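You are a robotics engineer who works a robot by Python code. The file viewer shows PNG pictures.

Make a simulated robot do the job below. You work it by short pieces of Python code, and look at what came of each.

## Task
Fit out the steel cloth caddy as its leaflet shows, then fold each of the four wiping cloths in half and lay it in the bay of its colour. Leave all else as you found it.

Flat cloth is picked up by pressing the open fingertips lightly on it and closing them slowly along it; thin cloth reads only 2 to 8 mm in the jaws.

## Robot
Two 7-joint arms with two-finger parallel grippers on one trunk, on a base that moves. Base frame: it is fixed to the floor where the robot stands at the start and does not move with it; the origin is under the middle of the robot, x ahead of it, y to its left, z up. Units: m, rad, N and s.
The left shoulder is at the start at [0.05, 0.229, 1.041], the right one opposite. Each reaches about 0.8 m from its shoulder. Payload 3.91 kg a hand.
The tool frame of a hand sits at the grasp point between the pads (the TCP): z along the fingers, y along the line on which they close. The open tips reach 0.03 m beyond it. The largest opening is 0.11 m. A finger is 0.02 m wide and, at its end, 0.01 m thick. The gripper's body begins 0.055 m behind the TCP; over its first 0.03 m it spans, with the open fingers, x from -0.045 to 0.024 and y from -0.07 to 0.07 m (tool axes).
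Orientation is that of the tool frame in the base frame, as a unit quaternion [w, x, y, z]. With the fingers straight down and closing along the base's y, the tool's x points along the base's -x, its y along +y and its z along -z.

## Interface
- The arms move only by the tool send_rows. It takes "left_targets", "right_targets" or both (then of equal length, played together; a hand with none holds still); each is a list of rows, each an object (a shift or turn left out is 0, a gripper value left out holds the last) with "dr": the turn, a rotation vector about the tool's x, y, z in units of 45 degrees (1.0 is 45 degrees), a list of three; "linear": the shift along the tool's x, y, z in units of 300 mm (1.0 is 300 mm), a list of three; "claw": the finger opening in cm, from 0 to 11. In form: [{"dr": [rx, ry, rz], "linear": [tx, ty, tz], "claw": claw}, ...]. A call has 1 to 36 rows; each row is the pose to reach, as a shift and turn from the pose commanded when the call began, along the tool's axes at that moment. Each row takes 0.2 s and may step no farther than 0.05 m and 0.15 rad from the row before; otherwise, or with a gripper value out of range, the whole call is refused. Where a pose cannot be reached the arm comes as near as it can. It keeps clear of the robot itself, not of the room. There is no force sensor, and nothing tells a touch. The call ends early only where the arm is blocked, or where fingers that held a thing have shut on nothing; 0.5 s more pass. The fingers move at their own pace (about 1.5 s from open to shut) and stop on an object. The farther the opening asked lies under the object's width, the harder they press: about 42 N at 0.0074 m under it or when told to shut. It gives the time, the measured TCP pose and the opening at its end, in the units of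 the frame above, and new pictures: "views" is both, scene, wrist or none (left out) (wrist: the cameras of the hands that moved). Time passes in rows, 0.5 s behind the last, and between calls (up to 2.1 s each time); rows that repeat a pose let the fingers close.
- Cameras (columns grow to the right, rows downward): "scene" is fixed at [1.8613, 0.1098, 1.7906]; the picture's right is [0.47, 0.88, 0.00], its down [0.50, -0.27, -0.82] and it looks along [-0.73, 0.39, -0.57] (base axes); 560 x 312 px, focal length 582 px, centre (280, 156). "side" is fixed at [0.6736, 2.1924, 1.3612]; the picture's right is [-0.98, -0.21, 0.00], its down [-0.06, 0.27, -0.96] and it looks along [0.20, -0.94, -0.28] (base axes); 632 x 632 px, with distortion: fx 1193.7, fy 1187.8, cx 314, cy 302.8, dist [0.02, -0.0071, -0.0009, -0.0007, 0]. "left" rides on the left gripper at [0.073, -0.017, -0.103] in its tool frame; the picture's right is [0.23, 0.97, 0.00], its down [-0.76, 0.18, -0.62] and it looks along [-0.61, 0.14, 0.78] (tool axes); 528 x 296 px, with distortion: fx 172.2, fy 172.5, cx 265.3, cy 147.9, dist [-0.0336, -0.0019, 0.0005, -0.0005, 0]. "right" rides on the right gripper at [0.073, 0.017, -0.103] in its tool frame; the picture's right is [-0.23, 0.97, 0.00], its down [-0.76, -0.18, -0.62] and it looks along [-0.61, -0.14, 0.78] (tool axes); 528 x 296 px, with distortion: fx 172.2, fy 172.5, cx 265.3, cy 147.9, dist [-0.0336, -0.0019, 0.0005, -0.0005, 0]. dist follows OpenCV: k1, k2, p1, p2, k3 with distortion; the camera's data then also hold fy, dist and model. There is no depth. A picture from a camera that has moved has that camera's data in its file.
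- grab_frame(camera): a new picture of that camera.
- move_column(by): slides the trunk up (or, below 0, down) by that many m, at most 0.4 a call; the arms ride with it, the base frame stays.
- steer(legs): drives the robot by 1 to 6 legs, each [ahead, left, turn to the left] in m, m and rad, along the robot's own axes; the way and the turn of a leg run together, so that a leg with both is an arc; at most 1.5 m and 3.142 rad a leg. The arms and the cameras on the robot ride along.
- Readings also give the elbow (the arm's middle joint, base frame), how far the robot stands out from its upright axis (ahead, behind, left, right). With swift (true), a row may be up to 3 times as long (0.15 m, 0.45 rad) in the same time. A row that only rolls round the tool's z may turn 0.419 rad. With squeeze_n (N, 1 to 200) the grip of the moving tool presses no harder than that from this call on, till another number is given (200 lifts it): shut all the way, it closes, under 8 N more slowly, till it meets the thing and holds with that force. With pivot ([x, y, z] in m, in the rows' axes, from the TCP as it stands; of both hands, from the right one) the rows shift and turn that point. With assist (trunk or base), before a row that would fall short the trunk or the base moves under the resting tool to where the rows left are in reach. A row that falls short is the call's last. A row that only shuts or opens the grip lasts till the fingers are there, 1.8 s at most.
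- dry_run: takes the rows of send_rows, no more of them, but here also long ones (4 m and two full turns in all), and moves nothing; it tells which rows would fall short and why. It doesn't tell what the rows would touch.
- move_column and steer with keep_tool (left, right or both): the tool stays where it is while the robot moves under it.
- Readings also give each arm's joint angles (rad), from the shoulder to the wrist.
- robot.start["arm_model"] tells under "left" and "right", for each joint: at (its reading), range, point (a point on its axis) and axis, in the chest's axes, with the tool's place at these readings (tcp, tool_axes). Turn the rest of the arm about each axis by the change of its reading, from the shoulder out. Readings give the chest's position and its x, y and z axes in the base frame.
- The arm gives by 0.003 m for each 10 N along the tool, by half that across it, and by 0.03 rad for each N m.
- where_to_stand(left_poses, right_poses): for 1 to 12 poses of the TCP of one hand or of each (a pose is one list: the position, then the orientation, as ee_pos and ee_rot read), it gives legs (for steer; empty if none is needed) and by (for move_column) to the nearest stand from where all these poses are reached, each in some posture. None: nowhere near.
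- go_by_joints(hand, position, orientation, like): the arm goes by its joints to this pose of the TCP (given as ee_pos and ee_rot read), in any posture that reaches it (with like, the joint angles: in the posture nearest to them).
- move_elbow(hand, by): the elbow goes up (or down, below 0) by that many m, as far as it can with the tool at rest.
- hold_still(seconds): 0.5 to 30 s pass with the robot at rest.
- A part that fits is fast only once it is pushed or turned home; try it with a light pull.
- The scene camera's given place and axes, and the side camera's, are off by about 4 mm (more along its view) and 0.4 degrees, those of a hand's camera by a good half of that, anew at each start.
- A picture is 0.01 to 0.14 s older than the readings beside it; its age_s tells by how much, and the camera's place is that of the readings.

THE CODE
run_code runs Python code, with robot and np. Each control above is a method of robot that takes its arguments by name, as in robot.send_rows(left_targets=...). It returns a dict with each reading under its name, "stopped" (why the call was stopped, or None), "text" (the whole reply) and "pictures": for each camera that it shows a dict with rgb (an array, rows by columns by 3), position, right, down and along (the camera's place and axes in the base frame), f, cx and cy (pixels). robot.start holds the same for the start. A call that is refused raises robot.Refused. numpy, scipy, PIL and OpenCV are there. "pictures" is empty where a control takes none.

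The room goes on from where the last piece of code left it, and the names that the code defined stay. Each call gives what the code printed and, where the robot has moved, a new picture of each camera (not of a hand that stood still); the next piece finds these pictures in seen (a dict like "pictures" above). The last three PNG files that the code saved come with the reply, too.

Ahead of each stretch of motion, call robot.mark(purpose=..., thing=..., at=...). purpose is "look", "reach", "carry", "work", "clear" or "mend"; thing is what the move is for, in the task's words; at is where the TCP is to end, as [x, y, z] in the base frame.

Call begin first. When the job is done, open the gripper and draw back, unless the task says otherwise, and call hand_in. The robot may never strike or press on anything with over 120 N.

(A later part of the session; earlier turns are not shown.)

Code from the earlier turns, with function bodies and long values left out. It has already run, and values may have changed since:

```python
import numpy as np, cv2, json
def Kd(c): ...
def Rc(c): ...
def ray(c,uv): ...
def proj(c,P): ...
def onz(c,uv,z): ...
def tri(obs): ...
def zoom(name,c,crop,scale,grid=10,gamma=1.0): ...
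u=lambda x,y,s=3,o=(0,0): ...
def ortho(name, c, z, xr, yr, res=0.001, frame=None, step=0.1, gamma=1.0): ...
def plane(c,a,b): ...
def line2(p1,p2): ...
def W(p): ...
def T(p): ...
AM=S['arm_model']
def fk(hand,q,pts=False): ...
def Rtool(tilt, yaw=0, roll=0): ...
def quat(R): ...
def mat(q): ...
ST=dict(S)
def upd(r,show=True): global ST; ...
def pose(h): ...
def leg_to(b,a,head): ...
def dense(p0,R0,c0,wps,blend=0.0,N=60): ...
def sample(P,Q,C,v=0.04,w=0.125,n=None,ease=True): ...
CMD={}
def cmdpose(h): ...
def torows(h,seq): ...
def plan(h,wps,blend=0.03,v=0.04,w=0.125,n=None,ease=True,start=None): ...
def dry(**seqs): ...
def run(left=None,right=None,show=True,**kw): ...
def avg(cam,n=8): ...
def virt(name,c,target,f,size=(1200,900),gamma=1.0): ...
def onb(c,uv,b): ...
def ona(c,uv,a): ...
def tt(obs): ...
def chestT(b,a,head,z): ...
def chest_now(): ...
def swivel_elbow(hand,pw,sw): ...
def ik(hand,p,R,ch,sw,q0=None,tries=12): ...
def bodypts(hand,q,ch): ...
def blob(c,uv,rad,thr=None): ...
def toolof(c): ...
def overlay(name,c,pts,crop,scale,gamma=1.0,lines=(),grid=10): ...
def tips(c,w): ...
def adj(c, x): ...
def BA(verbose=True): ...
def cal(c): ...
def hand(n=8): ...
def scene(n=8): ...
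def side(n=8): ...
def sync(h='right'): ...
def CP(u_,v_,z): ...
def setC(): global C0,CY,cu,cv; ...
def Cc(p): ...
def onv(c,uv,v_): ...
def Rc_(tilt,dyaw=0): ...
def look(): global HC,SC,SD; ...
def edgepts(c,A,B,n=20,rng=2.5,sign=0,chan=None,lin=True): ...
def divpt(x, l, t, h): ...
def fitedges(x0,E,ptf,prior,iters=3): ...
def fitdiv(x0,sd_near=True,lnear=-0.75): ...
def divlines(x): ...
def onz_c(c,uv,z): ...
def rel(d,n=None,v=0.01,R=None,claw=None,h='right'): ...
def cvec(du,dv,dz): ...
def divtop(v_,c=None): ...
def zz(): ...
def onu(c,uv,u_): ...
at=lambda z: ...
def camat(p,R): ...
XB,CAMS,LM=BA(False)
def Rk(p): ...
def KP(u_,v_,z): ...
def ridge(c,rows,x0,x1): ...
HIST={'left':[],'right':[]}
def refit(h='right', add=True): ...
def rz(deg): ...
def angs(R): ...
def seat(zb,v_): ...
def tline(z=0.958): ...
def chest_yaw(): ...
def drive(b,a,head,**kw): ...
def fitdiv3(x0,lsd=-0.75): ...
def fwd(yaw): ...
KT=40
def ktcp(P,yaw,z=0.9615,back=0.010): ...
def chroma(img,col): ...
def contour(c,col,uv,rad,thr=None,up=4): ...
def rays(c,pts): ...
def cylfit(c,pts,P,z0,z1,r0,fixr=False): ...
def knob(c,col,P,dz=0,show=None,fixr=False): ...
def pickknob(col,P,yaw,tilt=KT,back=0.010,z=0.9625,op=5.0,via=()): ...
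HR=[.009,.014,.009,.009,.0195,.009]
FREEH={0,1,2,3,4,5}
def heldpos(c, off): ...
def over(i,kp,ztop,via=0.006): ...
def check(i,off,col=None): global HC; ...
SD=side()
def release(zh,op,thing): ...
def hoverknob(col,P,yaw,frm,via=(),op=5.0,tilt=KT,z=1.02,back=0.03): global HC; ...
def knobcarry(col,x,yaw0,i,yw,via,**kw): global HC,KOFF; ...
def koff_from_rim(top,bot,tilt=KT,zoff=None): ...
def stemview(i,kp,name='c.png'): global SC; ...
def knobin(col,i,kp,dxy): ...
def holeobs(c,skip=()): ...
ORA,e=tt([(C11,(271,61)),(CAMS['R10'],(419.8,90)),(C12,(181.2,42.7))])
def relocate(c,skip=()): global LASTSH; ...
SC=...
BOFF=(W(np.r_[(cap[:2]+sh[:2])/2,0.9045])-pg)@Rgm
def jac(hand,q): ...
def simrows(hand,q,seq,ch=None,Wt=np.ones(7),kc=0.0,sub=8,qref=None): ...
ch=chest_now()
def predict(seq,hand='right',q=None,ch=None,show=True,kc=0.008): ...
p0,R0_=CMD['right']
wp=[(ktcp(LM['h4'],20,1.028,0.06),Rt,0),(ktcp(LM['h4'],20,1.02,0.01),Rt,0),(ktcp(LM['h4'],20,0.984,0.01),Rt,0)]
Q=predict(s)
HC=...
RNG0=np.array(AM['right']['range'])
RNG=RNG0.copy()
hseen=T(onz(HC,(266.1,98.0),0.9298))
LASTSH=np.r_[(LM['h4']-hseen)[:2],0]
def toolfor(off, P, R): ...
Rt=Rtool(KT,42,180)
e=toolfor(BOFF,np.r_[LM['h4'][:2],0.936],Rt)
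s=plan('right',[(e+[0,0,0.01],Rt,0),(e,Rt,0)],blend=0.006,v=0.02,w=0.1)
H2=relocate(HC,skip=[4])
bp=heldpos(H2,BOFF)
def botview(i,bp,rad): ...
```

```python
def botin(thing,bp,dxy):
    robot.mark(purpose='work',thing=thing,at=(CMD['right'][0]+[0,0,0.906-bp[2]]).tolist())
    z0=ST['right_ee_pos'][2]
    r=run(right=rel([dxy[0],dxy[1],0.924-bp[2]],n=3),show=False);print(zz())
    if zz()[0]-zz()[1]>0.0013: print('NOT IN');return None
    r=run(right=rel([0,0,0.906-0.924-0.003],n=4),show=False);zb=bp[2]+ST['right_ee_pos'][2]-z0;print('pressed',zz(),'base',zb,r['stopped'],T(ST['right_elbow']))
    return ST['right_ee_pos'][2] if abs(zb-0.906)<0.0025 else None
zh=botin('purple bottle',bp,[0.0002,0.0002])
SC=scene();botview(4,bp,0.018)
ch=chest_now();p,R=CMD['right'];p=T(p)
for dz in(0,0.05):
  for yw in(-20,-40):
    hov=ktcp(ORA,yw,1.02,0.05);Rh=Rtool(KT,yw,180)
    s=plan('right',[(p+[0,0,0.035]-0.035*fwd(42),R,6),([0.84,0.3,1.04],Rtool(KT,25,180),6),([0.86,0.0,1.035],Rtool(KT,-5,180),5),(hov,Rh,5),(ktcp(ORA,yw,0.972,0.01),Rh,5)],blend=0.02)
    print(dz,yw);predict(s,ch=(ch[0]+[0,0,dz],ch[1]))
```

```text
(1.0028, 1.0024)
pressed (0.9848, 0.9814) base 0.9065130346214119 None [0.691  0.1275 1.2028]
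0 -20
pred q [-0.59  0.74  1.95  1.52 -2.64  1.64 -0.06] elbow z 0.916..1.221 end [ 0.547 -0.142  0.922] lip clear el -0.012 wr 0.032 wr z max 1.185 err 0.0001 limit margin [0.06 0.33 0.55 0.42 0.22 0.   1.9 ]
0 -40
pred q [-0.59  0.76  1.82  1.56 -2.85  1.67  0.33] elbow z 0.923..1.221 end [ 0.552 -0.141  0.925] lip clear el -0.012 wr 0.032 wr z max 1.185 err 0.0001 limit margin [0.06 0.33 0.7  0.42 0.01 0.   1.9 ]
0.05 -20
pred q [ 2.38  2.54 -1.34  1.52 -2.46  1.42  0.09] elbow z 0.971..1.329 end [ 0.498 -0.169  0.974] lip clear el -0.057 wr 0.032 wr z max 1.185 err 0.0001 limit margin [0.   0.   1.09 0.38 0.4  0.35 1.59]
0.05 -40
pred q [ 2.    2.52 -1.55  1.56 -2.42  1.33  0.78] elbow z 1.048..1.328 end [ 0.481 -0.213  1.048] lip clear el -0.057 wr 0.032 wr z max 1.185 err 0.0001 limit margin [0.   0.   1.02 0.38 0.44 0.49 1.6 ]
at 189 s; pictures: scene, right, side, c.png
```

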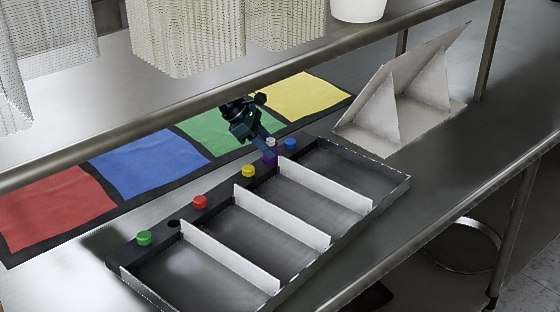

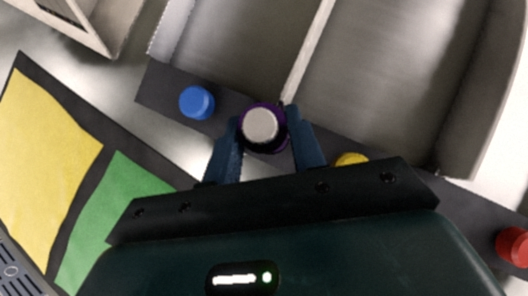

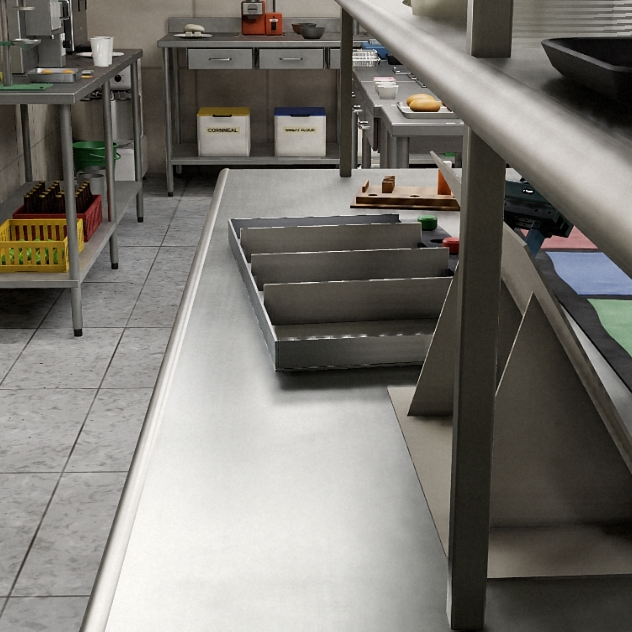

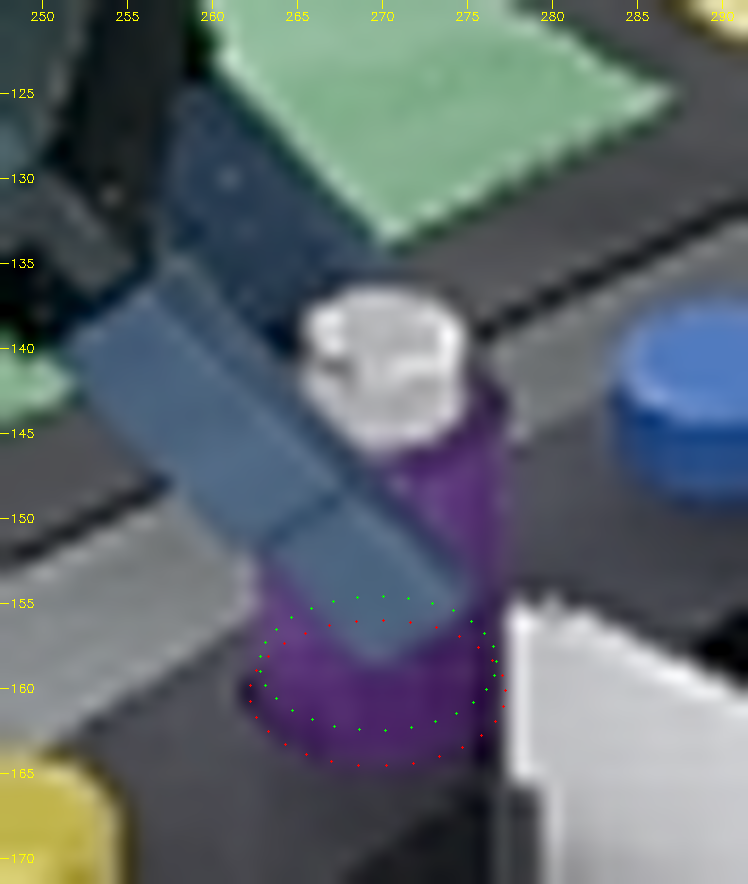

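```python
ch=chest_now();p,R=CMD['right'];p=T(p);p[2]=0.9848;q0=np.array(ST['right_joint angles'])
def trunksim(q,pose_,ch,dz,hand='right'):
    # keep_tool trunk move = tool moving the other way in the chest frame
    seq=[(pose_[0]-[0,0,dz*t],pose_[1],0) for t in np.linspace(0,1,8)[1:]]
    return simrows(hand,q,seq,ch,kc=0.008,sub=3)[-1],(ch[0]+[0,0,dz],ch[1])
for y1,y2,b2,a2 in[(42,35,0.86,0.2),(50,40,0.86,0.2),(50,40,0.88,0.15),(42,20,0.86,0.15)]:
    s=plan('right',[(p+[0,0,0.008]-0.05*fwd(42),R,6),([0.85,0.36,1.01],Rtool(KT,y1,180),6),([b2,a2,1.02],Rtool(KT,y2,180),5)],blend=0.016,start=(W(p),R,6))
    print(y1,y2,b2,a2);Q=predict(s)
    for dz in(0.10,):
        q1,c2=trunksim(Q[-1],s[-1],ch,dz);print('  after trunk',q1.round(2),bodypts('right',q1,c2)['el'].round(3))
        yw=-35;Rh=Rtool(KT,yw,180);g=ktcp(ORA,yw,0.972,0.01)
        s2=plan('right',[(ktcp(ORA,yw,1.015,0.05),Rh,5),(g,Rh,5)],start=s[-1],blend=0.01);Q2=predict(s2,q=q1,ch=c2)
        Rt=Rtool(KT,10,180)
        s3=plan('right',[(g+[0,0,0.06],Rh,0),(ktcp(LM['h1'],10,1.02,0.06),Rt,0),(ktcp(LM['h1'],10,1.01,0.01),Rt,0),(ktcp(LM['h1'],10,0.974,0.01),Rt,0)],start=s2[-1],blend=0.01);Q3=predict(s3,q=Q2[-1],ch=c2)
```

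```text
42 35 0.86 0.2
pred q [-0.22  1.1   0.88  1.98 -2.17  1.67  0.4 ] elbow z 0.970..1.214 end [ 0.649 -0.07   0.97 ] lip clear el -0.005 wr 0.062 wr z max 1.166 err 0.0001 limit margin [0.06 0.34 1.68 0.53 0.69 0.34 2.03]
  after trunk [-0.34  0.89  0.79  2.   -2.33  1.46  0.34] [ 0.606 -0.083  1.019]
pred q [-0.67  0.56  1.64  1.53 -2.7   1.37  0.39] elbow z 0.983..1.014 end [ 0.496 -0.152  1.002] lip clear el 0.214 wr 0.053 wr z max 1.165 err 0.0001 limit margin [0.26 0.9  0.88 0.39 0.16 0.39 2.58]
pred q [-0.34  0.98  0.65  1.77 -2.56  1.36  0.73] elbow z 1.003..1.045 end [ 0.621 -0.082  1.038] lip clear el 0.174 wr 0.053 wr z max 1.176 err 0.0001 limit margin [0.21 0.99 0.83 0.47 0.18 0.38 2.26]
50 40 0.86 0.2
pred q [-0.26  1.1   0.92  1.96 -2.11  1.64  0.3 ] elbow z 0.971..1.212 end [ 0.647 -0.074  0.971] lip clear el -0.004 wr 0.065 wr z max 1.166 err 0.0001 limit margin [0.06 0.34 1.64 0.55 0.75 0.37 2.06]
  after trunk [-0.36  0.89  0.82  1.98 -2.26  1.43  0.24] [ 0.605 -0.087  1.021]
pred q [-0.68  0.56  1.64  1.53 -2.7   1.37  0.4 ] elbow z 0.984..1.015 end [ 0.496 -0.153  1.002] lip clear el 0.213 wr 0.053 wr z max 1.165 err 0.0001 limit margin [0.26 0.9  0.88 0.4  0.16 0.41 2.58]
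pred q [-0.34  0.98  0.65  1.77 -2.56  1.35  0.73] elbow z 1.004..1.046 end [ 0.622 -0.083  1.038] lip clear el 0.173 wr 0.053 wr z max 1.176 err 0.0001 limit margin [0.21 0.99 0.83 0.47 0.18 0.38 2.26]
50 40 0.88 0.15
pred q [-0.29  1.03  1.08  1.89 -2.1   1.68  0.12] elbow z 0.955..1.213 end [ 0.635 -0.081  0.955] lip clear el -0.005 wr 0.076 wr z max 1.166 err 0.0001 limit margin [0.06 0.34 1.48 0.61 0.76 0.33 2.05]
  after trunk [-0.37  0.82  0.98  1.91 -2.22  1.47  0.04] [ 0.589 -0.091  1.007]
pred q [-0.63  0.57  1.66  1.53 -2.73  1.39  0.36] elbow z 0.980..1.003 end [ 0.5   -0.145  0.996] lip clear el 0.230 wr 0.054 wr z max 1.165 err 0.0001 limit margin [0.31 0.91 0.86 0.48 0.13 0.41 2.62]
pred q [-0.29  0.94  0.65  1.77 -2.59  1.38  0.69] elbow z 0.996..1.035 end [ 0.618 -0.076  1.027] lip clear el 0.184 wr 0.053 wr z max 1.176 err 0.0001 limit margin [0.26 0.99 0.82 0.47 0.15 0.36 2.3 ]
42 20 0.86 0.15
pred q [-0.27  1.03  0.99  2.05 -2.32  1.8   0.53] elbow z 0.955..1.214 end [ 0.637 -0.077  0.955] lip clear el -0.006 wr 0.056 wr z max 1.166 err 0.0001 limit margin [0.06 0.34 1.58 0.46 0.54 0.21 2.03]
  after trunk [-0.38  0.81  0.89  2.07 -2.48  1.57  0.5 ] [ 0.587 -0.091  1.005]
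pred q [-0.67  0.56  1.64  1.53 -2.71  1.37  0.39] elbow z 0.982..1.001 end [ 0.496 -0.151  1.001] lip clear el 0.232 wr 0.053 wr z max 1.165 err 0.0001 limit margin [0.27 0.9  0.88 0.39 0.16 0.37 2.51]
pred q [-0.33  0.97  0.65  1.77 -2.57  1.36  0.73] elbow z 1.002..1.044 end [ 0.621 -0.082  1.036] lip clear el 0.175 wr 0.053 wr z max 1.176 err 0.0001 limit margin [0.22 0.99 0.83 0.47 0.17 0.38 2.27]
at 189 s; pictures: none, as the robot has not moved
```

```python
import inspect
q_,R_=release(zh,6.0,'purple bottle');FREEH.discard(4)
print(q_,ST['right_gripper_width'],T(ST['right_ee_pos']),T(ST['right_elbow']),ST['right_joint angles'])
```

```text
[0.8874 0.4819 0.9838] 0.0602 [0.8875 0.4812 0.9838] [0.6909 0.1275 1.2021] [-0.962, 2.262, 0.641, 1.286, -1.585, 0.728, 0.819]
at 190 s; pictures: scene, right, side
```

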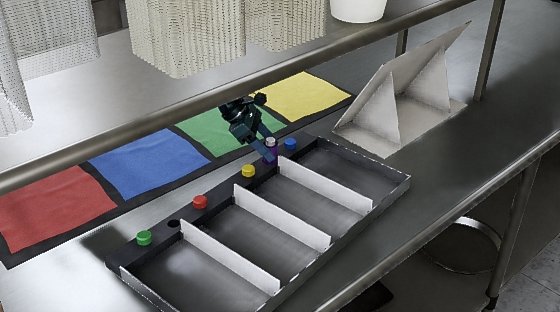

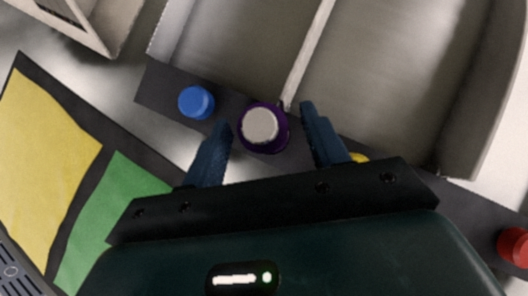

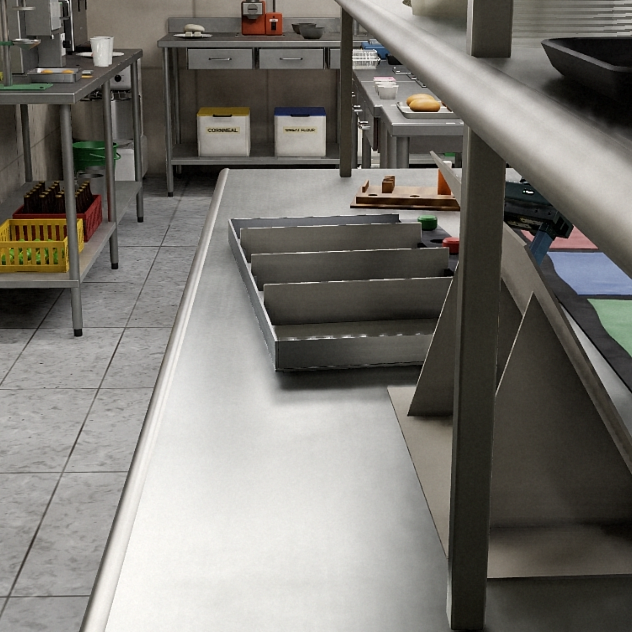

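```python
q0=np.array(ST['right_joint angles']);ch=chest_now()
p0=T(CMD['right'][0])
for aend,yw in[(0.33,42),(0.28,40),(0.24,38)]:
    s1=plan('right',[(p0-0.045*fwd(42)+[0,0,0.008],Rtool(40,42,180),6),((0.845,0.38,1.005),Rtool(40,44,180),6),((0.85,aend,1.015),Rtool(40,yw,180),5)],blend=0.02)
    Q=predict(s1)
    for dz in(0.08,0.11,0.14):
        q1,ch1=trunksim(Q[-1],s1[-1],ch,dz);print('  dz',dz,q1.round(2),bodypts('right',q1,ch1)['el'].round(3))
        G=ktcp(ORA,-35,0.972,0.01)
        s2=plan('right',[((0.83,-0.1,1.02),Rtool(40,-15,180),5),(G-0.06*fwd(-35)+[0,0,0.025],Rtool(40,-35,180),5),(G,Rtool(40,-35,180),5)],start=s1[-1])
        Q2=predict(s2,q=q1,ch=ch1)
```

```text
pred q [-0.24  1.66  0.37  1.84 -1.91  1.14  0.76] elbow z 1.128..1.213 end [ 0.691 -0.043  1.128] lip clear el -0.004 wr 0.066 wr z max 1.161 err 0.0001 limit margin [0.06 0.34 1.96 0.68 0.95 0.87 2.05]
  dz 0.08 [-0.34  1.64  0.23  1.86 -2.06  0.94  0.88] [ 0.692 -0.043  1.196]
pred q [-0.77  0.58  1.65  1.54 -2.63  1.39  0.45] elbow z 0.982..1.138 end [ 0.494 -0.168  1.   ] lip clear el 0.071 wr 0.048 wr z max 1.165 err 0.0001 limit margin [0.19 0.87 0.89 0.32 0.23 0.33 2.2 ]
  dz 0.11 [-0.44  1.68  0.21  1.85 -2.11  0.83  0.97] [ 0.694 -0.036  1.234]
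pred q [-0.83  0.55  1.56  1.52 -2.59  1.28  0.52] elbow z 1.021..1.172 end [ 0.48  -0.176  1.035] lip clear el 0.037 wr 0.048 wr z max 1.165 err 0.0001 limit margin [0.12 0.82 0.98 0.33 0.27 0.46 2.14]
  dz 0.14 [-0.57  1.74  0.21  1.83 -2.19  0.72  1.09] [ 0.698 -0.024  1.273]
pred q [-0.89  0.53  1.47  1.48 -2.56  1.17  0.6 ] elbow z 1.064..1.225 end [ 0.471 -0.184  1.072] lip clear el -0.016 wr 0.048 wr z max 1.165 err 0.0001 limit margin [0.04 0.79 1.08 0.35 0.29 0.6  2.02]
pred q [-0.15  1.33  0.56  1.93 -2.08  1.45  0.58] elbow z 1.031..1.212 end [ 0.679 -0.058  1.031] lip clear el -0.004 wr 0.065 wr z max 1.161 err 0.0001 limit margin [0.06 0.34 1.96 0.59 0.79 0.56 2.05]
  dz 0.08 [-0.24  1.18  0.49  1.95 -2.24  1.32  0.57] [ 0.659 -0.067  1.066]
pred q [-0.73  0.58  1.66  1.54 -2.66  1.41  0.42] elbow z 0.975..1.053 end [ 0.497 -0.162  0.994] lip clear el 0.161 wr 0.048 wr z max 1.165 err 0.0001 limit margin [0.22 0.87 0.88 0.32 0.2  0.31 2.43]
  dz 0.11 [-0.27  1.14  0.45  1.94 -2.29  1.26  0.58] [ 0.652 -0.07   1.084]
pred q [-0.77  0.55  1.59  1.52 -2.63  1.31  0.48] elbow z 1.008..1.074 end [ 0.484 -0.167  1.025] lip clear el 0.143 wr 0.048 wr z max 1.165 err 0.0001 limit margin [0.18 0.82 0.96 0.33 0.23 0.43 2.41]
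  dz 0.14 [-0.29  1.1   0.4   1.92 -2.35  1.19  0.58] [ 0.645 -0.072  1.103]
pred q [-0.81  0.52  1.5   1.48 -2.61  1.21  0.54] elbow z 1.043..1.096 end [ 0.475 -0.172  1.057] lip clear el 0.124 wr 0.048 wr z max 1.165 err 0.0001 limit margin [0.13 0.78 1.04 0.35 0.24 0.55 2.39]
pred q [-0.2   1.18  0.74  1.98 -2.14  1.58  0.48] elbow z 0.990..1.212 end [ 0.662 -0.065  0.99 ] lip clear el -0.004 wr 0.064 wr z max 1.161 err 0.0000 limit margin [0.06 0.34 1.82 0.53 0.72 0.43 2.05]
  dz 0.08 [-0.3   1.02  0.68  2.   -2.28  1.43  0.45] [ 0.633 -0.076  1.028]
pred q [-0.7   0.59  1.67  1.54 -2.68  1.42  0.4 ] elbow z 0.969..1.019 end [ 0.5   -0.157  0.99 ] lip clear el 0.200 wr 0.049 wr z max 1.165 err 0.0001 limit margin [0.25 0.88 0.87 0.33 0.18 0.29 2.52]
  dz 0.11 [-0.33  0.97  0.64  1.99 -2.33  1.36  0.44] [ 0.622 -0.08   1.046]
pred q [-0.73  0.55  1.6   1.52 -2.66  1.32  0.45] elbow z 0.998..1.039 end [ 0.488 -0.161  1.018] lip clear el 0.185 wr 0.049 wr z max 1.165 err 0.0001 limit margin [0.22 0.82 0.94 0.34 0.2  0.4  2.49]
  dz 0.14 [-0.35  0.93  0.59  1.97 -2.38  1.29  0.44] [ 0.612 -0.083  1.065]
pred q [-0.75  0.52  1.53  1.48 -2.65  1.23  0.49] elbow z 1.029..1.060 end [ 0.479 -0.163  1.047] lip clear el 0.169 wr 0.049 wr z max 1.165 err 0.0001 limit margin [0.19 0.78 1.02 0.36 0.21 0.51 2.45]
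at 190 s; pictures: none, as the robot has not moved
```

```python
best=[]
for z1,z2,bb,y1,y2,t1 in[(0.004,0.995,0.845,42,42,40),(0.004,0.995,0.86,42,42,40),(0.004,0.995,0.86,38,36,40),(0.004,0.995,0.86,46,50,40),(0.004,0.995,0.86,42,42,46),(0.004,0.995,0.86,46,48,48)]:
    s1=plan('right',[(p0-0.04*fwd(42)+[0,0,z1],Rtool(40+(t1-40)/2,y1,180),6),((bb,0.38,z2),Rtool(t1,y2,180),6),((0.85,0.28,1.015),Rtool(40,40,180),5)],blend=0.02)
    print(z1,z2,bb,y1,y2,t1,end=' ');Q=predict(s1)
```

```text
0.004 0.995 0.845 42 42 40 pred q [-0.15  1.33  0.56  1.93 -2.08  1.45  0.58] elbow z 1.030..1.211 end [ 0.679 -0.058  1.03 ] lip clear el -0.002 wr 0.065 wr z max 1.161 err 0.0000 limit margin [0.06 0.34 1.97 0.59 0.78 0.56 2.04]
0.004 0.995 0.86 42 42 40 pred q [-0.16  1.33  0.56  1.93 -2.08  1.45  0.59] elbow z 1.032..1.210 end [ 0.679 -0.059  1.032] lip clear el -0.001 wr 0.065 wr z max 1.161 err 0.0001 limit margin [0.06 0.34 1.97 0.59 0.79 0.56 2.05]
0.004 0.995 0.86 38 36 40 pred q [-0.11  1.31  0.53  1.93 -2.09  1.47  0.57] elbow z 1.025..1.215 end [ 0.679 -0.055  1.025] lip clear el -0.007 wr 0.065 wr z max 1.161 err 0.0000 limit margin [0.06 0.33 1.97 0.59 0.77 0.54 1.94]
0.004 0.995 0.86 46 50 40 pred q [-0.22  1.35  0.6   1.93 -2.06  1.42  0.6 ] elbow z 1.038..1.206 end [ 0.679 -0.062  1.038] lip clear el 0.002 wr 0.065 wr z max 1.161 err 0.0001 limit margin [0.06 0.35 1.96 0.59 0.8  0.59 2.17]
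0.004 0.995 0.86 42 42 46 pred q [-0.16  1.33  0.56  1.93 -2.08  1.44  0.59] elbow z 1.032..1.209 end [ 0.679 -0.059  1.032] lip clear el -0.000 wr 0.065 wr z max 1.161 err 0.0000 limit margin [0.07 0.34 1.98 0.59 0.79 0.56 1.95]
0.004 0.995 0.86 46 48 48 pred q [-0.22  1.35  0.6   1.93 -2.06  1.42  0.6 ] elbow z 1.038..1.206 end [ 0.679 -0.062  1.038] lip clear el 0.002 wr 0.065 wr z max 1.161 err 0.0000 limit margin [0.07 0.36 1.96 0.59 0.8  0.58 2.04]
at 190 s; pictures: none, as the robot has not moved
```

```python
s1=plan('right',[(p0-0.045*fwd(42)+[0,0,0.007],Rtool(40,45,180),6),((0.852,0.38,1.0),Rtool(40,50,180),6),((0.85,0.28,1.015),Rtool(40,40,180),5)],blend=0.02)
Q=predict(s1)
robot.mark(purpose='clear',thing='purple bottle',at=W(np.array([0.85,0.28,1.015])).tolist())
r=run(right=s1);refit()
print(T(ST['right_elbow']),ST['right_joint angles'])
q1,ch1=trunksim(np.array(ST['right_joint angles']),s1[-1],chest_now(),0.11);print(q1.round(2),bodypts('right',q1,ch1)['el'].round(3))
```

```text
pred q [-0.21  1.35  0.59  1.93 -2.06  1.43  0.6 ] elbow z 1.037..1.207 end [ 0.679 -0.061  1.037] lip clear el 0.001 wr 0.065 wr z max 1.161 err 0.0001 limit margin [0.06 0.35 1.96 0.59 0.8  0.58 2.15]
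t 192.0 stopped None base(b,a) [0.18   0.1293] head 63.1 chest z 1.097
  left tcp [-0.0338  0.6034  1.1603] w 0.11 elbow [-0.2287  0.3365  1.3039] q [ 0.314  2.32   0.005  1.887  2.327 -1.494  0.229]
  right tcp [0.8497 0.2796 1.0155] w 0.0512 elbow [ 0.6784 -0.0638  1.041 ] q [-0.251  1.358  0.628  1.932 -2.059  1.414  0.607]
  err right [-0.2825 -0.3775  0.5   ] mm [ 0.0702 -0.234  -0.2049] deg
[ 0.6784 -0.0638  1.041 ] [-0.251, 1.358, 0.628, 1.932, -2.059, 1.414, 0.607]
[-0.33  1.19  0.47  1.94 -2.27  1.21  0.62] [ 0.656 -0.075  1.1  ]
at 192 s; pictures: scene, right, side
```

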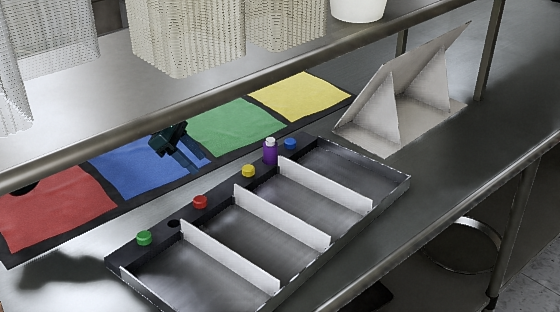

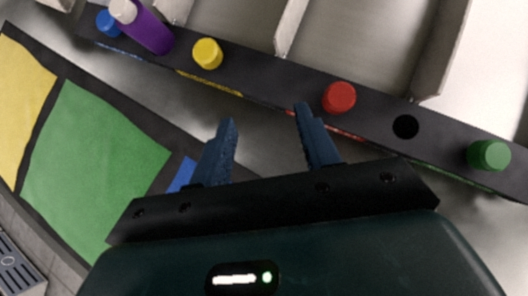

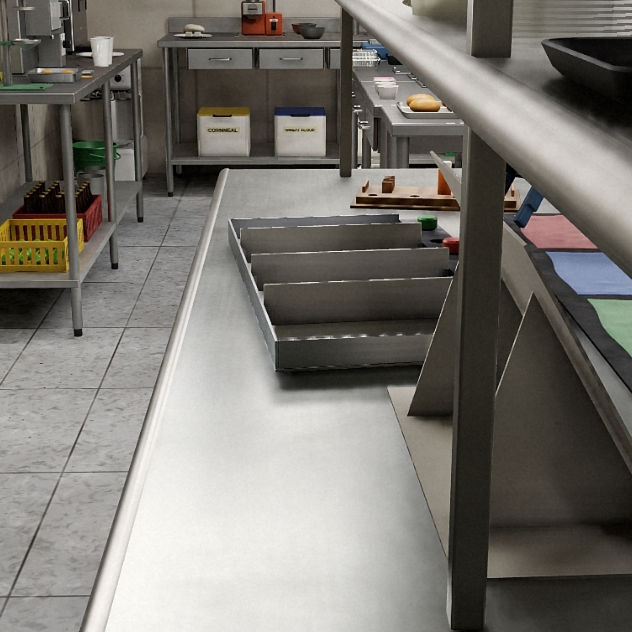

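```python
G=ktcp(ORA,-35,0.972,0.01);RG=Rtool(40,-35,180)
robot.mark(purpose='reach',thing='orange bottle',at=W(G).tolist())
r=robot.move_column(by=0.11,keep_tool='right');upd(r);CMD.pop('right',None);CMD.pop('left',None);HIST['right']=[]
HOV=G-0.06*fwd(-35)+[0,0,0.03]
s2=plan('right',[((0.83,-0.08,1.02),Rtool(40,-15,180),5),(HOV,RG,5)])
Q2=predict(s2);dry(right=s2)
```

```text
t 194.2 stopped None base(b,a) [0.18   0.1293] head 63.1 chest z 1.207
  left tcp [-0.0339  0.6033  1.2697] w 0.11 elbow [-0.2286  0.3365  1.4141] q [ 0.314  2.32   0.003  1.888  2.327 -1.492  0.229]
  right tcp [0.8502 0.2799 1.0145] w 0.0512 elbow [ 0.6584 -0.0788  1.109 ] q [-0.377  1.216  0.48   1.939 -2.26   1.185  0.646]
pred q [-0.84  0.42  1.61  1.82 -2.59  1.46  0.58] elbow z 1.017..1.094 end [ 0.443 -0.176  1.024] lip clear el 0.122 wr 0.049 wr z max 1.165 err 0.0000 limit margin [0.12 0.82 0.95 0.33 0.27 0.43 2.35]
{'right': 15} every row is in reach
at 194 s; pictures: scene, left, side
```

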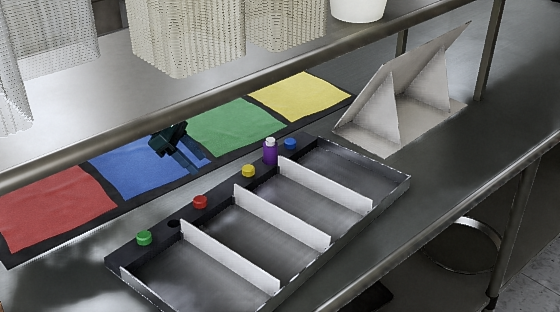

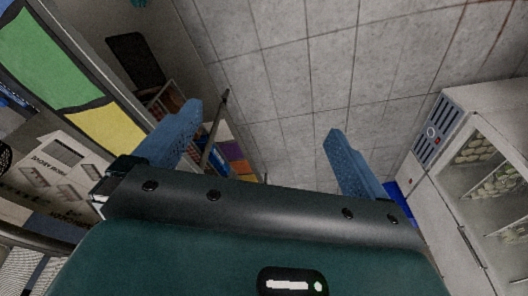

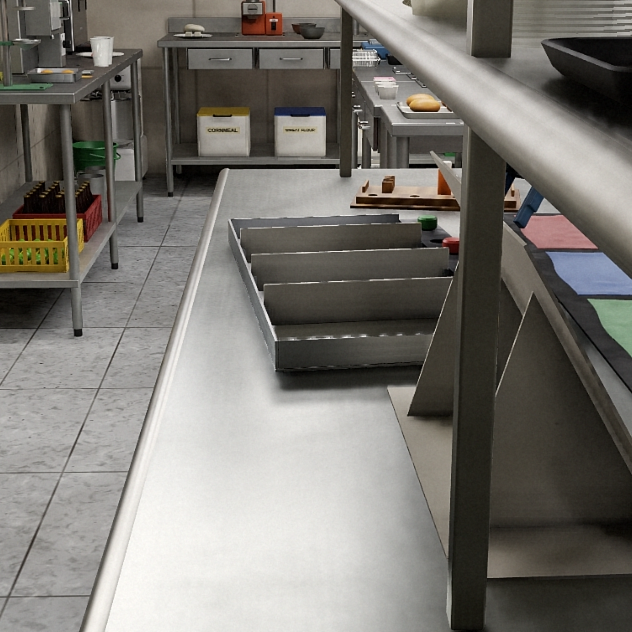

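```python
r=run(right=s2);refit();look()
uv=proj(HC,W(ORA))[0];print(uv)
u0,v0=uv.round().astype(int)
th=np.linspace(0,6.283,30);cir=np.c_[np.cos(th),np.sin(th),0*th]
overlay('a.png',HC,[],(u0-45,max(0,v0-35),u0+45,v0+55),9,0.8,[(a,a) for a in W(ORA+0.012*cir)]+[(a,a,(255,0,0)) for a in W(np.r_[ORA[:2],0.93]+0.012*cir)],grid=10)
```

```text
t 197.6 stopped None base(b,a) [0.18   0.1293] head 63.1 chest z 1.2063
  left tcp [-0.0339  0.6033  1.2701] w 0.11 elbow [-0.2288  0.3368  1.413 ] q [ 0.314  2.321  0.005  1.885  2.328 -1.496  0.227]
  right tcp [ 0.8173 -0.2514  1.0019] w 0.0512 elbow [ 0.4434 -0.1768  1.0231] q [-0.836  0.424  1.616  1.817 -2.588  1.457  0.576]
  err right [ 0.1693 -0.7864 -0.1   ] mm [ 0.1016 -0.0521  0.1498] deg
[254.2861  64.3766]
at 198 s; pictures: scene, right, side, a.png
```

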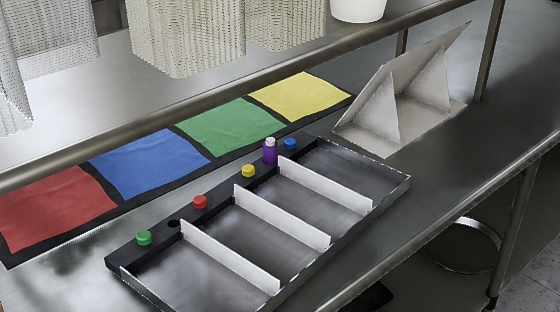

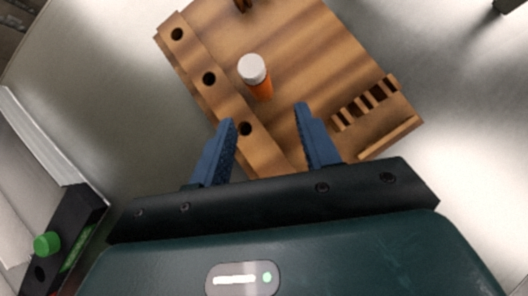

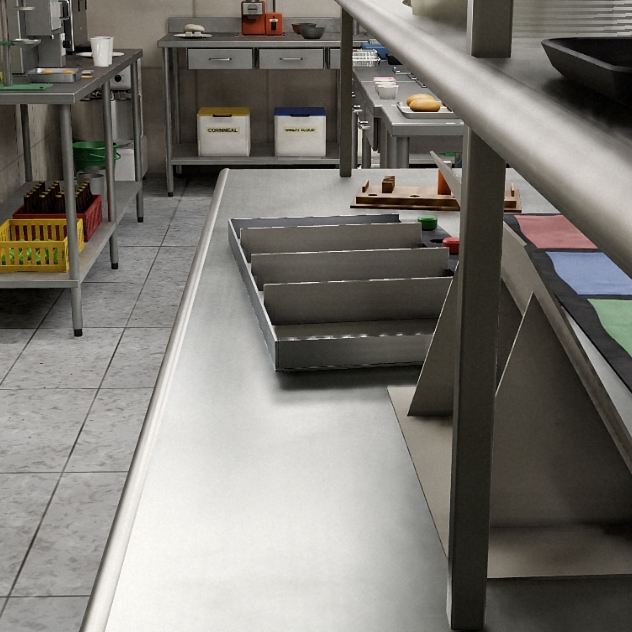

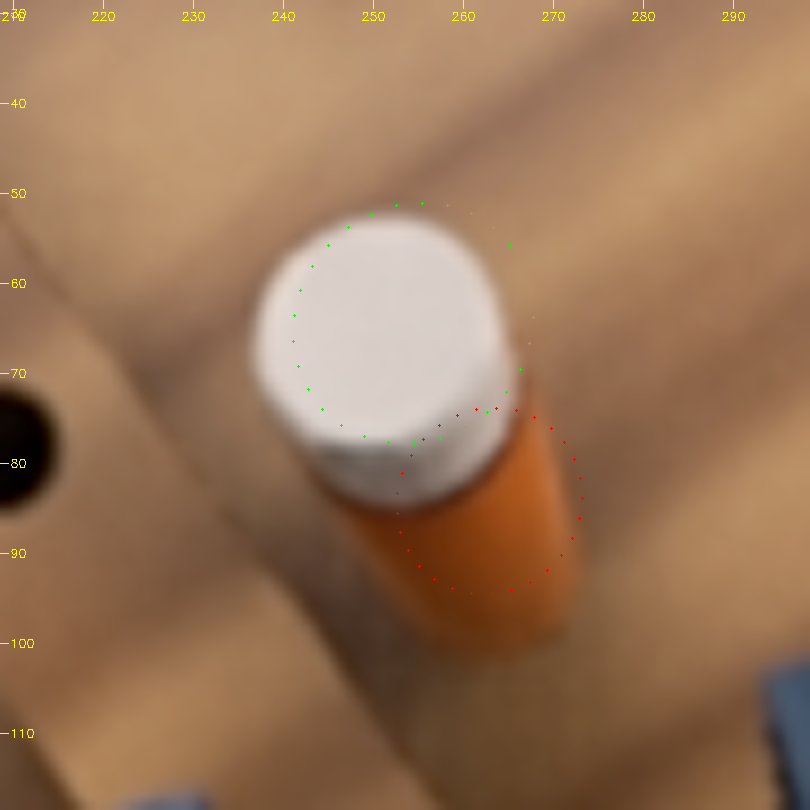

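```python
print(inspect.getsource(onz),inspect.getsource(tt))
Pc=T(onz(HC,np.array([[250.3,65.2]]),0.9768)).reshape(-1);print(Pc,Pc-ORA)
ORA2=Pc.copy()
G=ktcp(ORA2,-35,0.972,0.01)
robot.mark(purpose='reach',thing='orange bottle',at=W(G).tolist())
s=plan('right',[(G-0.02*fwd(-35)+[0,0,0.004],RG,5),(G,RG,5)],blend=0.015,v=0.025)
predict(s)
s.append((s[-1][0],RG,0))
r=run(right=s,squeeze_n=15);HC=hand()
uv=proj(HC,W(ORA2))[0];u0,v0=uv.round().astype(int)
overlay('a.png',HC,[],(u0-45,max(0,v0-40),u0+45,v0+50),9,0.8,[(a,a) for a in W(ORA2+0.012*cir)],grid=10)
```

```text
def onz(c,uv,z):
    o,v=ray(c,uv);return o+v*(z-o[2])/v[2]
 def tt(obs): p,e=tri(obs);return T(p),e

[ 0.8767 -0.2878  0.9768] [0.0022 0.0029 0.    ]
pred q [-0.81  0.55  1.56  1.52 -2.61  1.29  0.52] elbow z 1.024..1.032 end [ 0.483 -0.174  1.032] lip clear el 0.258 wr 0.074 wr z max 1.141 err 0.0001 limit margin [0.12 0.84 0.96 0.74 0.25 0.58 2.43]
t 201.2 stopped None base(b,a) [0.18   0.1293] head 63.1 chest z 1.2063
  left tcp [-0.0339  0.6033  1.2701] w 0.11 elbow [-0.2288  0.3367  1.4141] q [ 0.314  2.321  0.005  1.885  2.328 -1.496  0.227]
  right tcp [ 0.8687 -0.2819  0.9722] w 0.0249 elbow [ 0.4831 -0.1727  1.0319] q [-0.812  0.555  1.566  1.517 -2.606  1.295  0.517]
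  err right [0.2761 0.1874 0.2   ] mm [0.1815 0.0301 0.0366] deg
at 201 s; pictures: scene, right, side, a.png
```

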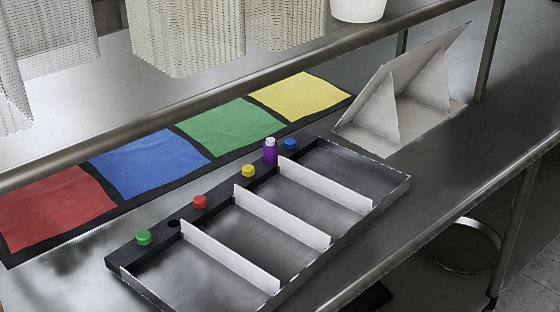

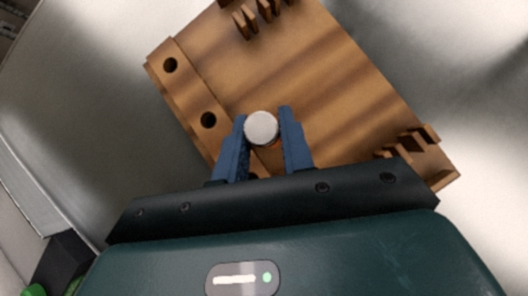

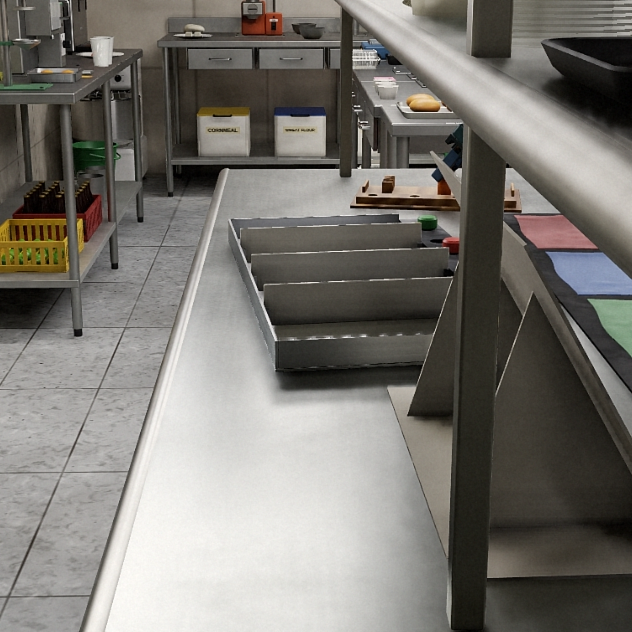

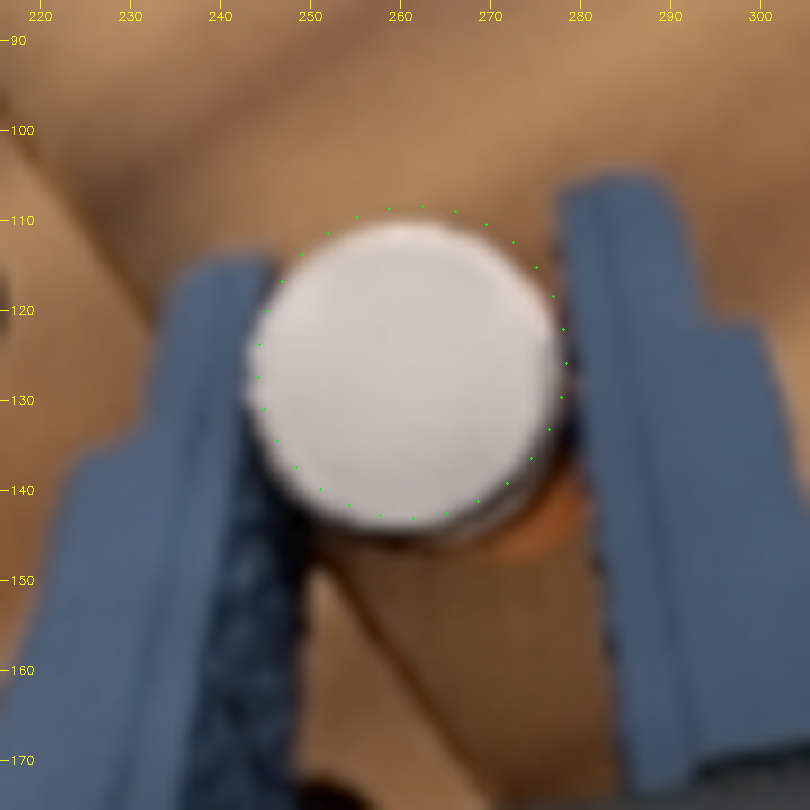

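```python
Pc=T(onz(HC,np.array([260.2,127.3]),0.9768)).reshape(-1);pt,Rt_=pose('right');print(Pc,Pc-ORA2)
BOFF=Rt_.T@(W(np.r_[Pc[:2],0.9045])-pt);print(BOFF)
LASTSH=np.zeros(3)
for yw in(0,15,25):
    RB=Rtool(40,yw,180);HB=toolfor(BOFF,np.r_[LM['h1'][:2],0.962]-0.045*fwd(yw),RB)
    s=plan('right',[(G+[0,0,0.05],RG,0),((0.84,-0.1,1.035),Rtool(40,-15,180),0),(HB,RB,0)],blend=0.025)
    print(yw,HB,len(s));Q=predict(s)
```

```text
[ 0.8763 -0.2866  0.9768] [-0.0003  0.0012  0.    ]
[-0.0366 -0.0003  0.0577]
0 [0.8842 0.1612 1.0297] 14
pred q [-0.5   1.11  0.73  1.97 -2.52  1.58  1.08] elbow z 1.032..1.089 end [ 0.637 -0.098  1.089] lip clear el 0.129 wr 0.036 wr z max 1.180 err 0.0001 limit margin [0.09 0.94 0.92 0.41 0.27 0.38 1.92]
15 [0.8861 0.1473 1.0297] 14
pred q [-0.6   1.    0.92  1.98 -2.41  1.43  0.72] elbow z 1.032..1.072 end [ 0.61  -0.118  1.072] lip clear el 0.155 wr 0.036 wr z max 1.180 err 0.0001 limit margin [0.09 0.94 0.92 0.42 0.27 0.44 2.28]
25 [0.8894 0.1384 1.0297] 14
pred q [-0.64  0.95  1.01  1.95 -2.28  1.34  0.47] elbow z 1.032..1.067 end [ 0.598 -0.128  1.067] lip clear el 0.164 wr 0.036 wr z max 1.180 err 0.0001 limit margin [0.09 0.94 0.92 0.43 0.27 0.45 2.39]
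at 201 s; pictures: none, as the robot has not moved
```

```python
yw=20;RB=Rtool(40,yw,180);HB=toolfor(BOFF,np.r_[LM['h1'][:2],0.958]-0.045*fwd(yw),RB)
robot.mark(purpose='carry',thing='orange bottle',at=W(toolfor(BOFF,np.r_[LM['h1'][:2],0.906],RB)).tolist())
s=plan('right',[(G+[0,0,0.058],RG,0),((0.845,-0.1,1.033),Rtool(40,-15,180),0),(HB,RB,0)],blend=0.025)
r=run(right=s);refit();look()
c2=relocate(HC)
uv=proj(c2,W(LM['h1']))[0];print(uv);u0,v0=uv.round().astype(int)
overlay('a.png',c2,[],(u0-45,max(0,v0-30),u0+45,v0+60),9,0.6,[(a,a) for a in W(LM['h1']+HR[1]*cir)],grid=10)
```

```text
t 204.5 stopped None base(b,a) [0.18   0.1293] head 63.1 chest z 1.2063
  left tcp [-0.0339  0.6034  1.2701] w 0.11 elbow [-0.2288  0.3367  1.4141] q [ 0.314  2.321  0.005  1.885  2.328 -1.496  0.227]
  right tcp [0.8886 0.1431 1.0257] w 0.0249 elbow [ 0.6032 -0.122   1.0661] q [-0.613  0.967  0.948  1.962 -2.356  1.379  0.595]
  err right [0.9919 0.3657 0.0193] mm [-0.1035  0.095  -0.0768] deg
[268.3388 103.6708]
at 204 s; pictures: scene, right, side, a.png
```

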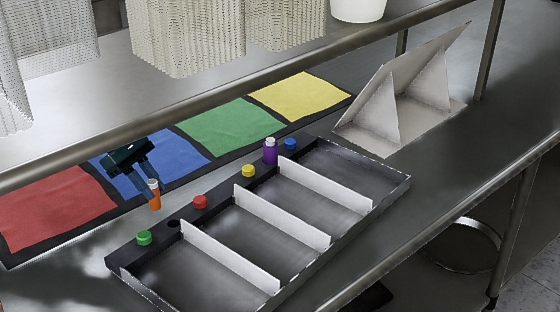

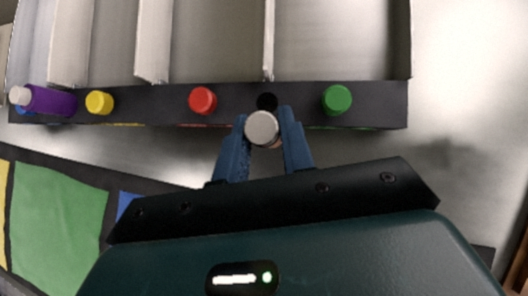

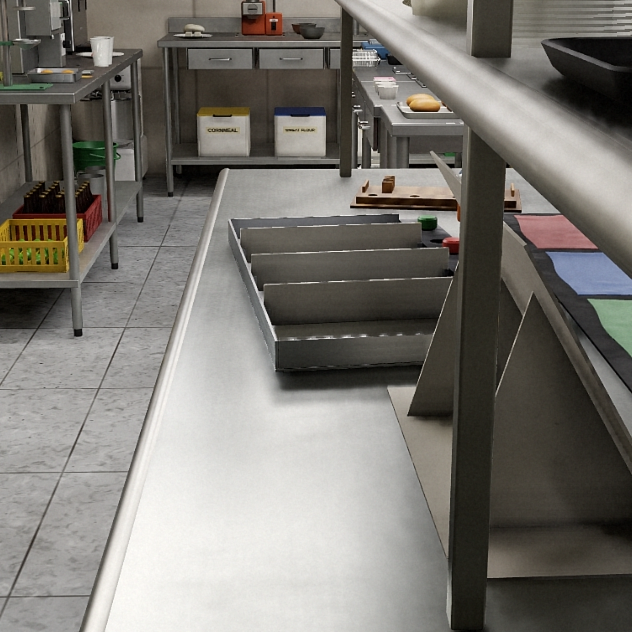

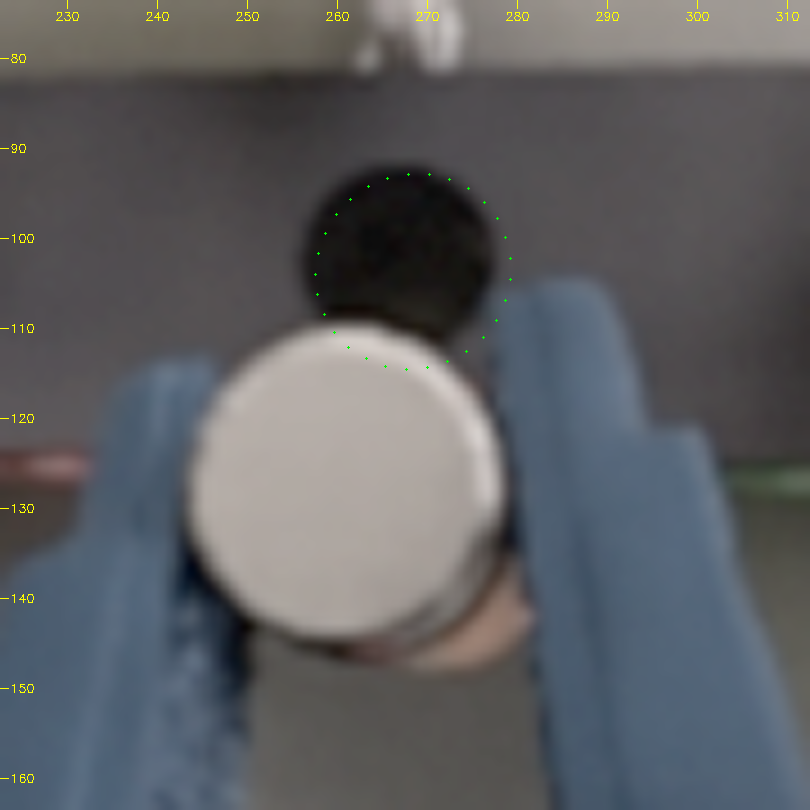

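```python
Ph=T(onz(HC,np.array([266.8,102.6]),LM['h1'][2]));LASTSH=LM['h1']-Ph;print(LASTSH*1000)
bp=np.r_[LM['h1'][:2],0.937]
tg=toolfor(BOFF,bp,RB)
s=plan('right',[(tg+[0,0,0.012]-0.008*fwd(yw),RB,0),(tg,RB,0)],blend=0.008,v=0.02)
r=run(right=s);refit();look();botview(1,bp,0.0125)
```

```text
[-1.0916 -2.2133  0.    ]
t 205.7 stopped None base(b,a) [0.18   0.1293] head 63.1 chest z 1.2076
  left tcp [-0.0339  0.6033  1.2702] w 0.11 elbow [-0.2284  0.3368  1.4152] q [ 0.316  2.32   0.003  1.888  2.327 -1.492  0.229]
  right tcp [0.9311 0.1607 1.0046] w 0.0249 elbow [ 0.6284 -0.1064  1.086 ] q [-0.55   1.077  0.789  1.763 -2.346  1.232  0.611]
  err right [ 0.1994  0.3361 -0.0807] mm [-0.1035  0.095  -0.0768] deg
at 206 s; pictures: scene, right, side, c.png
```

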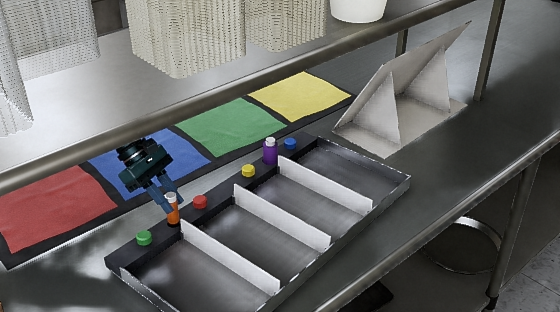

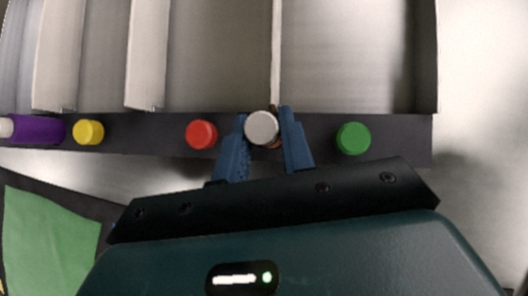

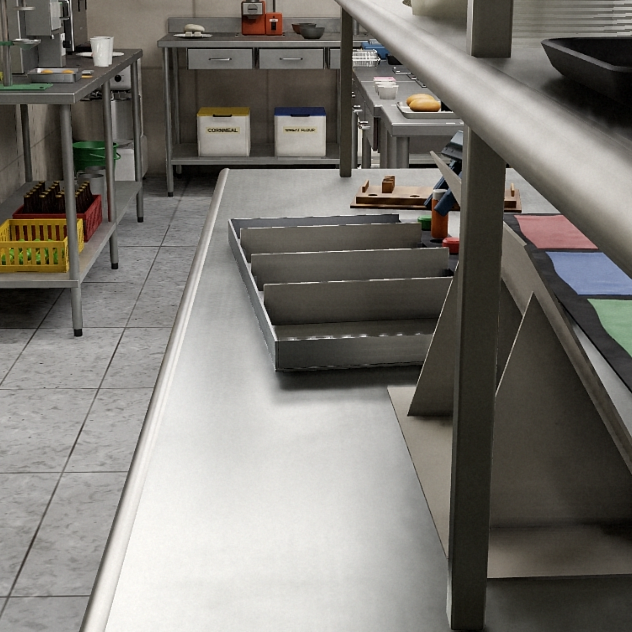

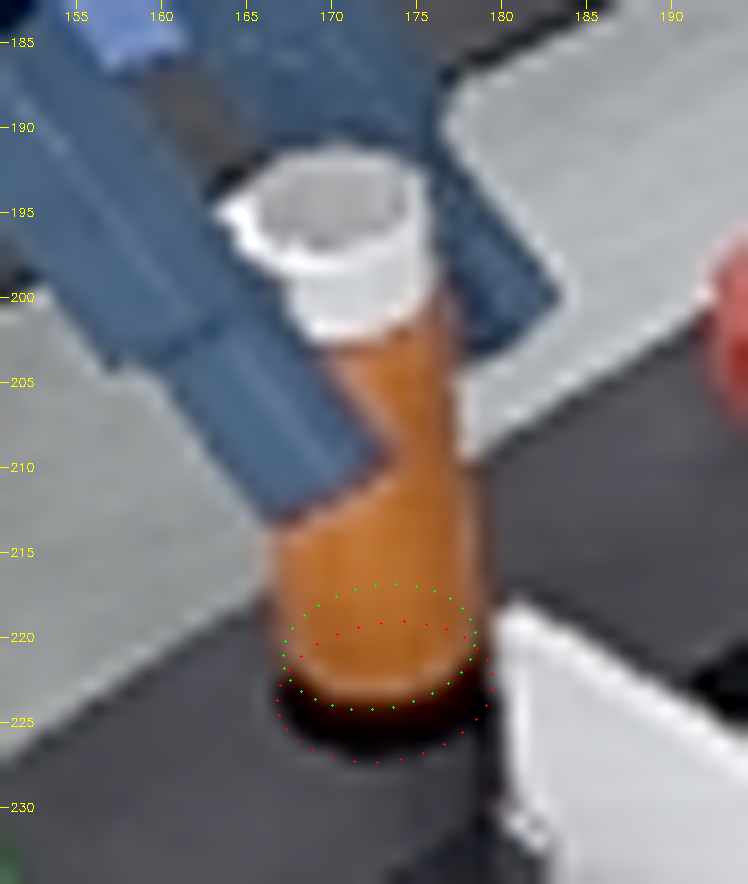

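```python
zh=botin('orange bottle',bp,(0,0));print(zh)
```

```text
(0.9918, 0.9916)
pressed (0.9738, 0.9706) base 0.9062000000000001 None [ 0.622  -0.1071  1.0761]
0.9738
at 208 s; pictures: scene, right, side
```

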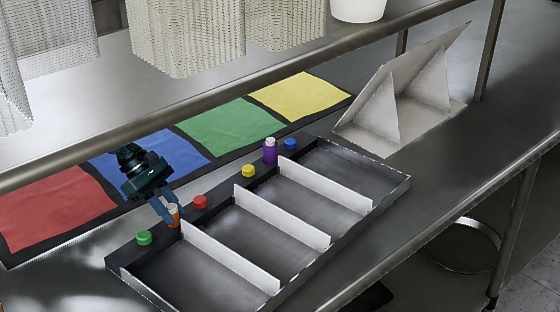

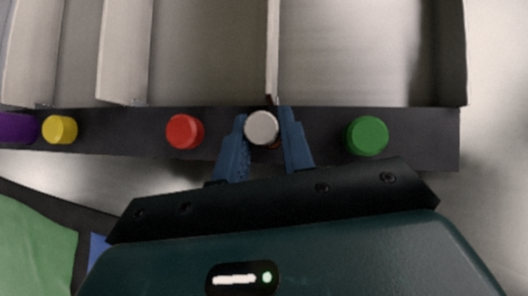

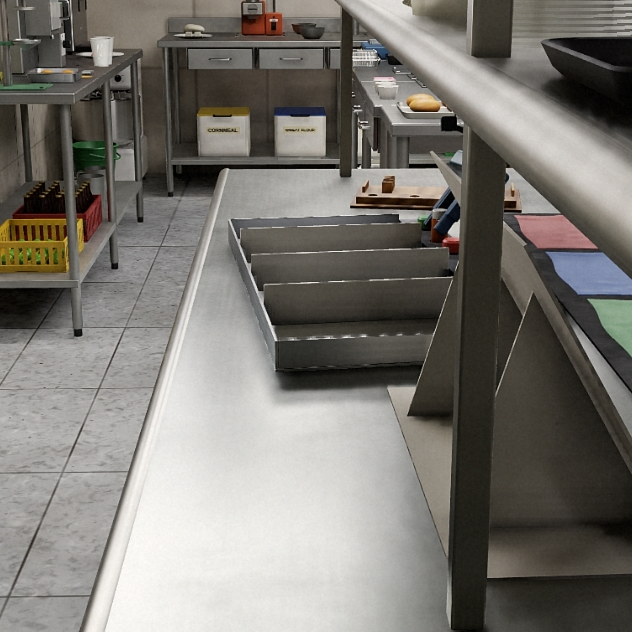

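```python
q_,R_=release(zh,5.0,'orange bottle');FREEH.discard(1);look()
ortho('a.png',SC,0.905,(0.45,1.3),(-0.3,1.05),0.0012,frame=W,step=0.1)
ortho('b.png',SD,0.905,(0.45,0.9),(-0.3,1.05),0.0012,frame=W,step=0.1)
print(ST['right_joint angles'],ST['right_gripper_width'])
```

```text
[-0.543, 1.042, 0.716, 1.74, -2.393, 1.154, 0.627] 0.0498
at 209 s; pictures: scene, right, side, a.png, b.png
```

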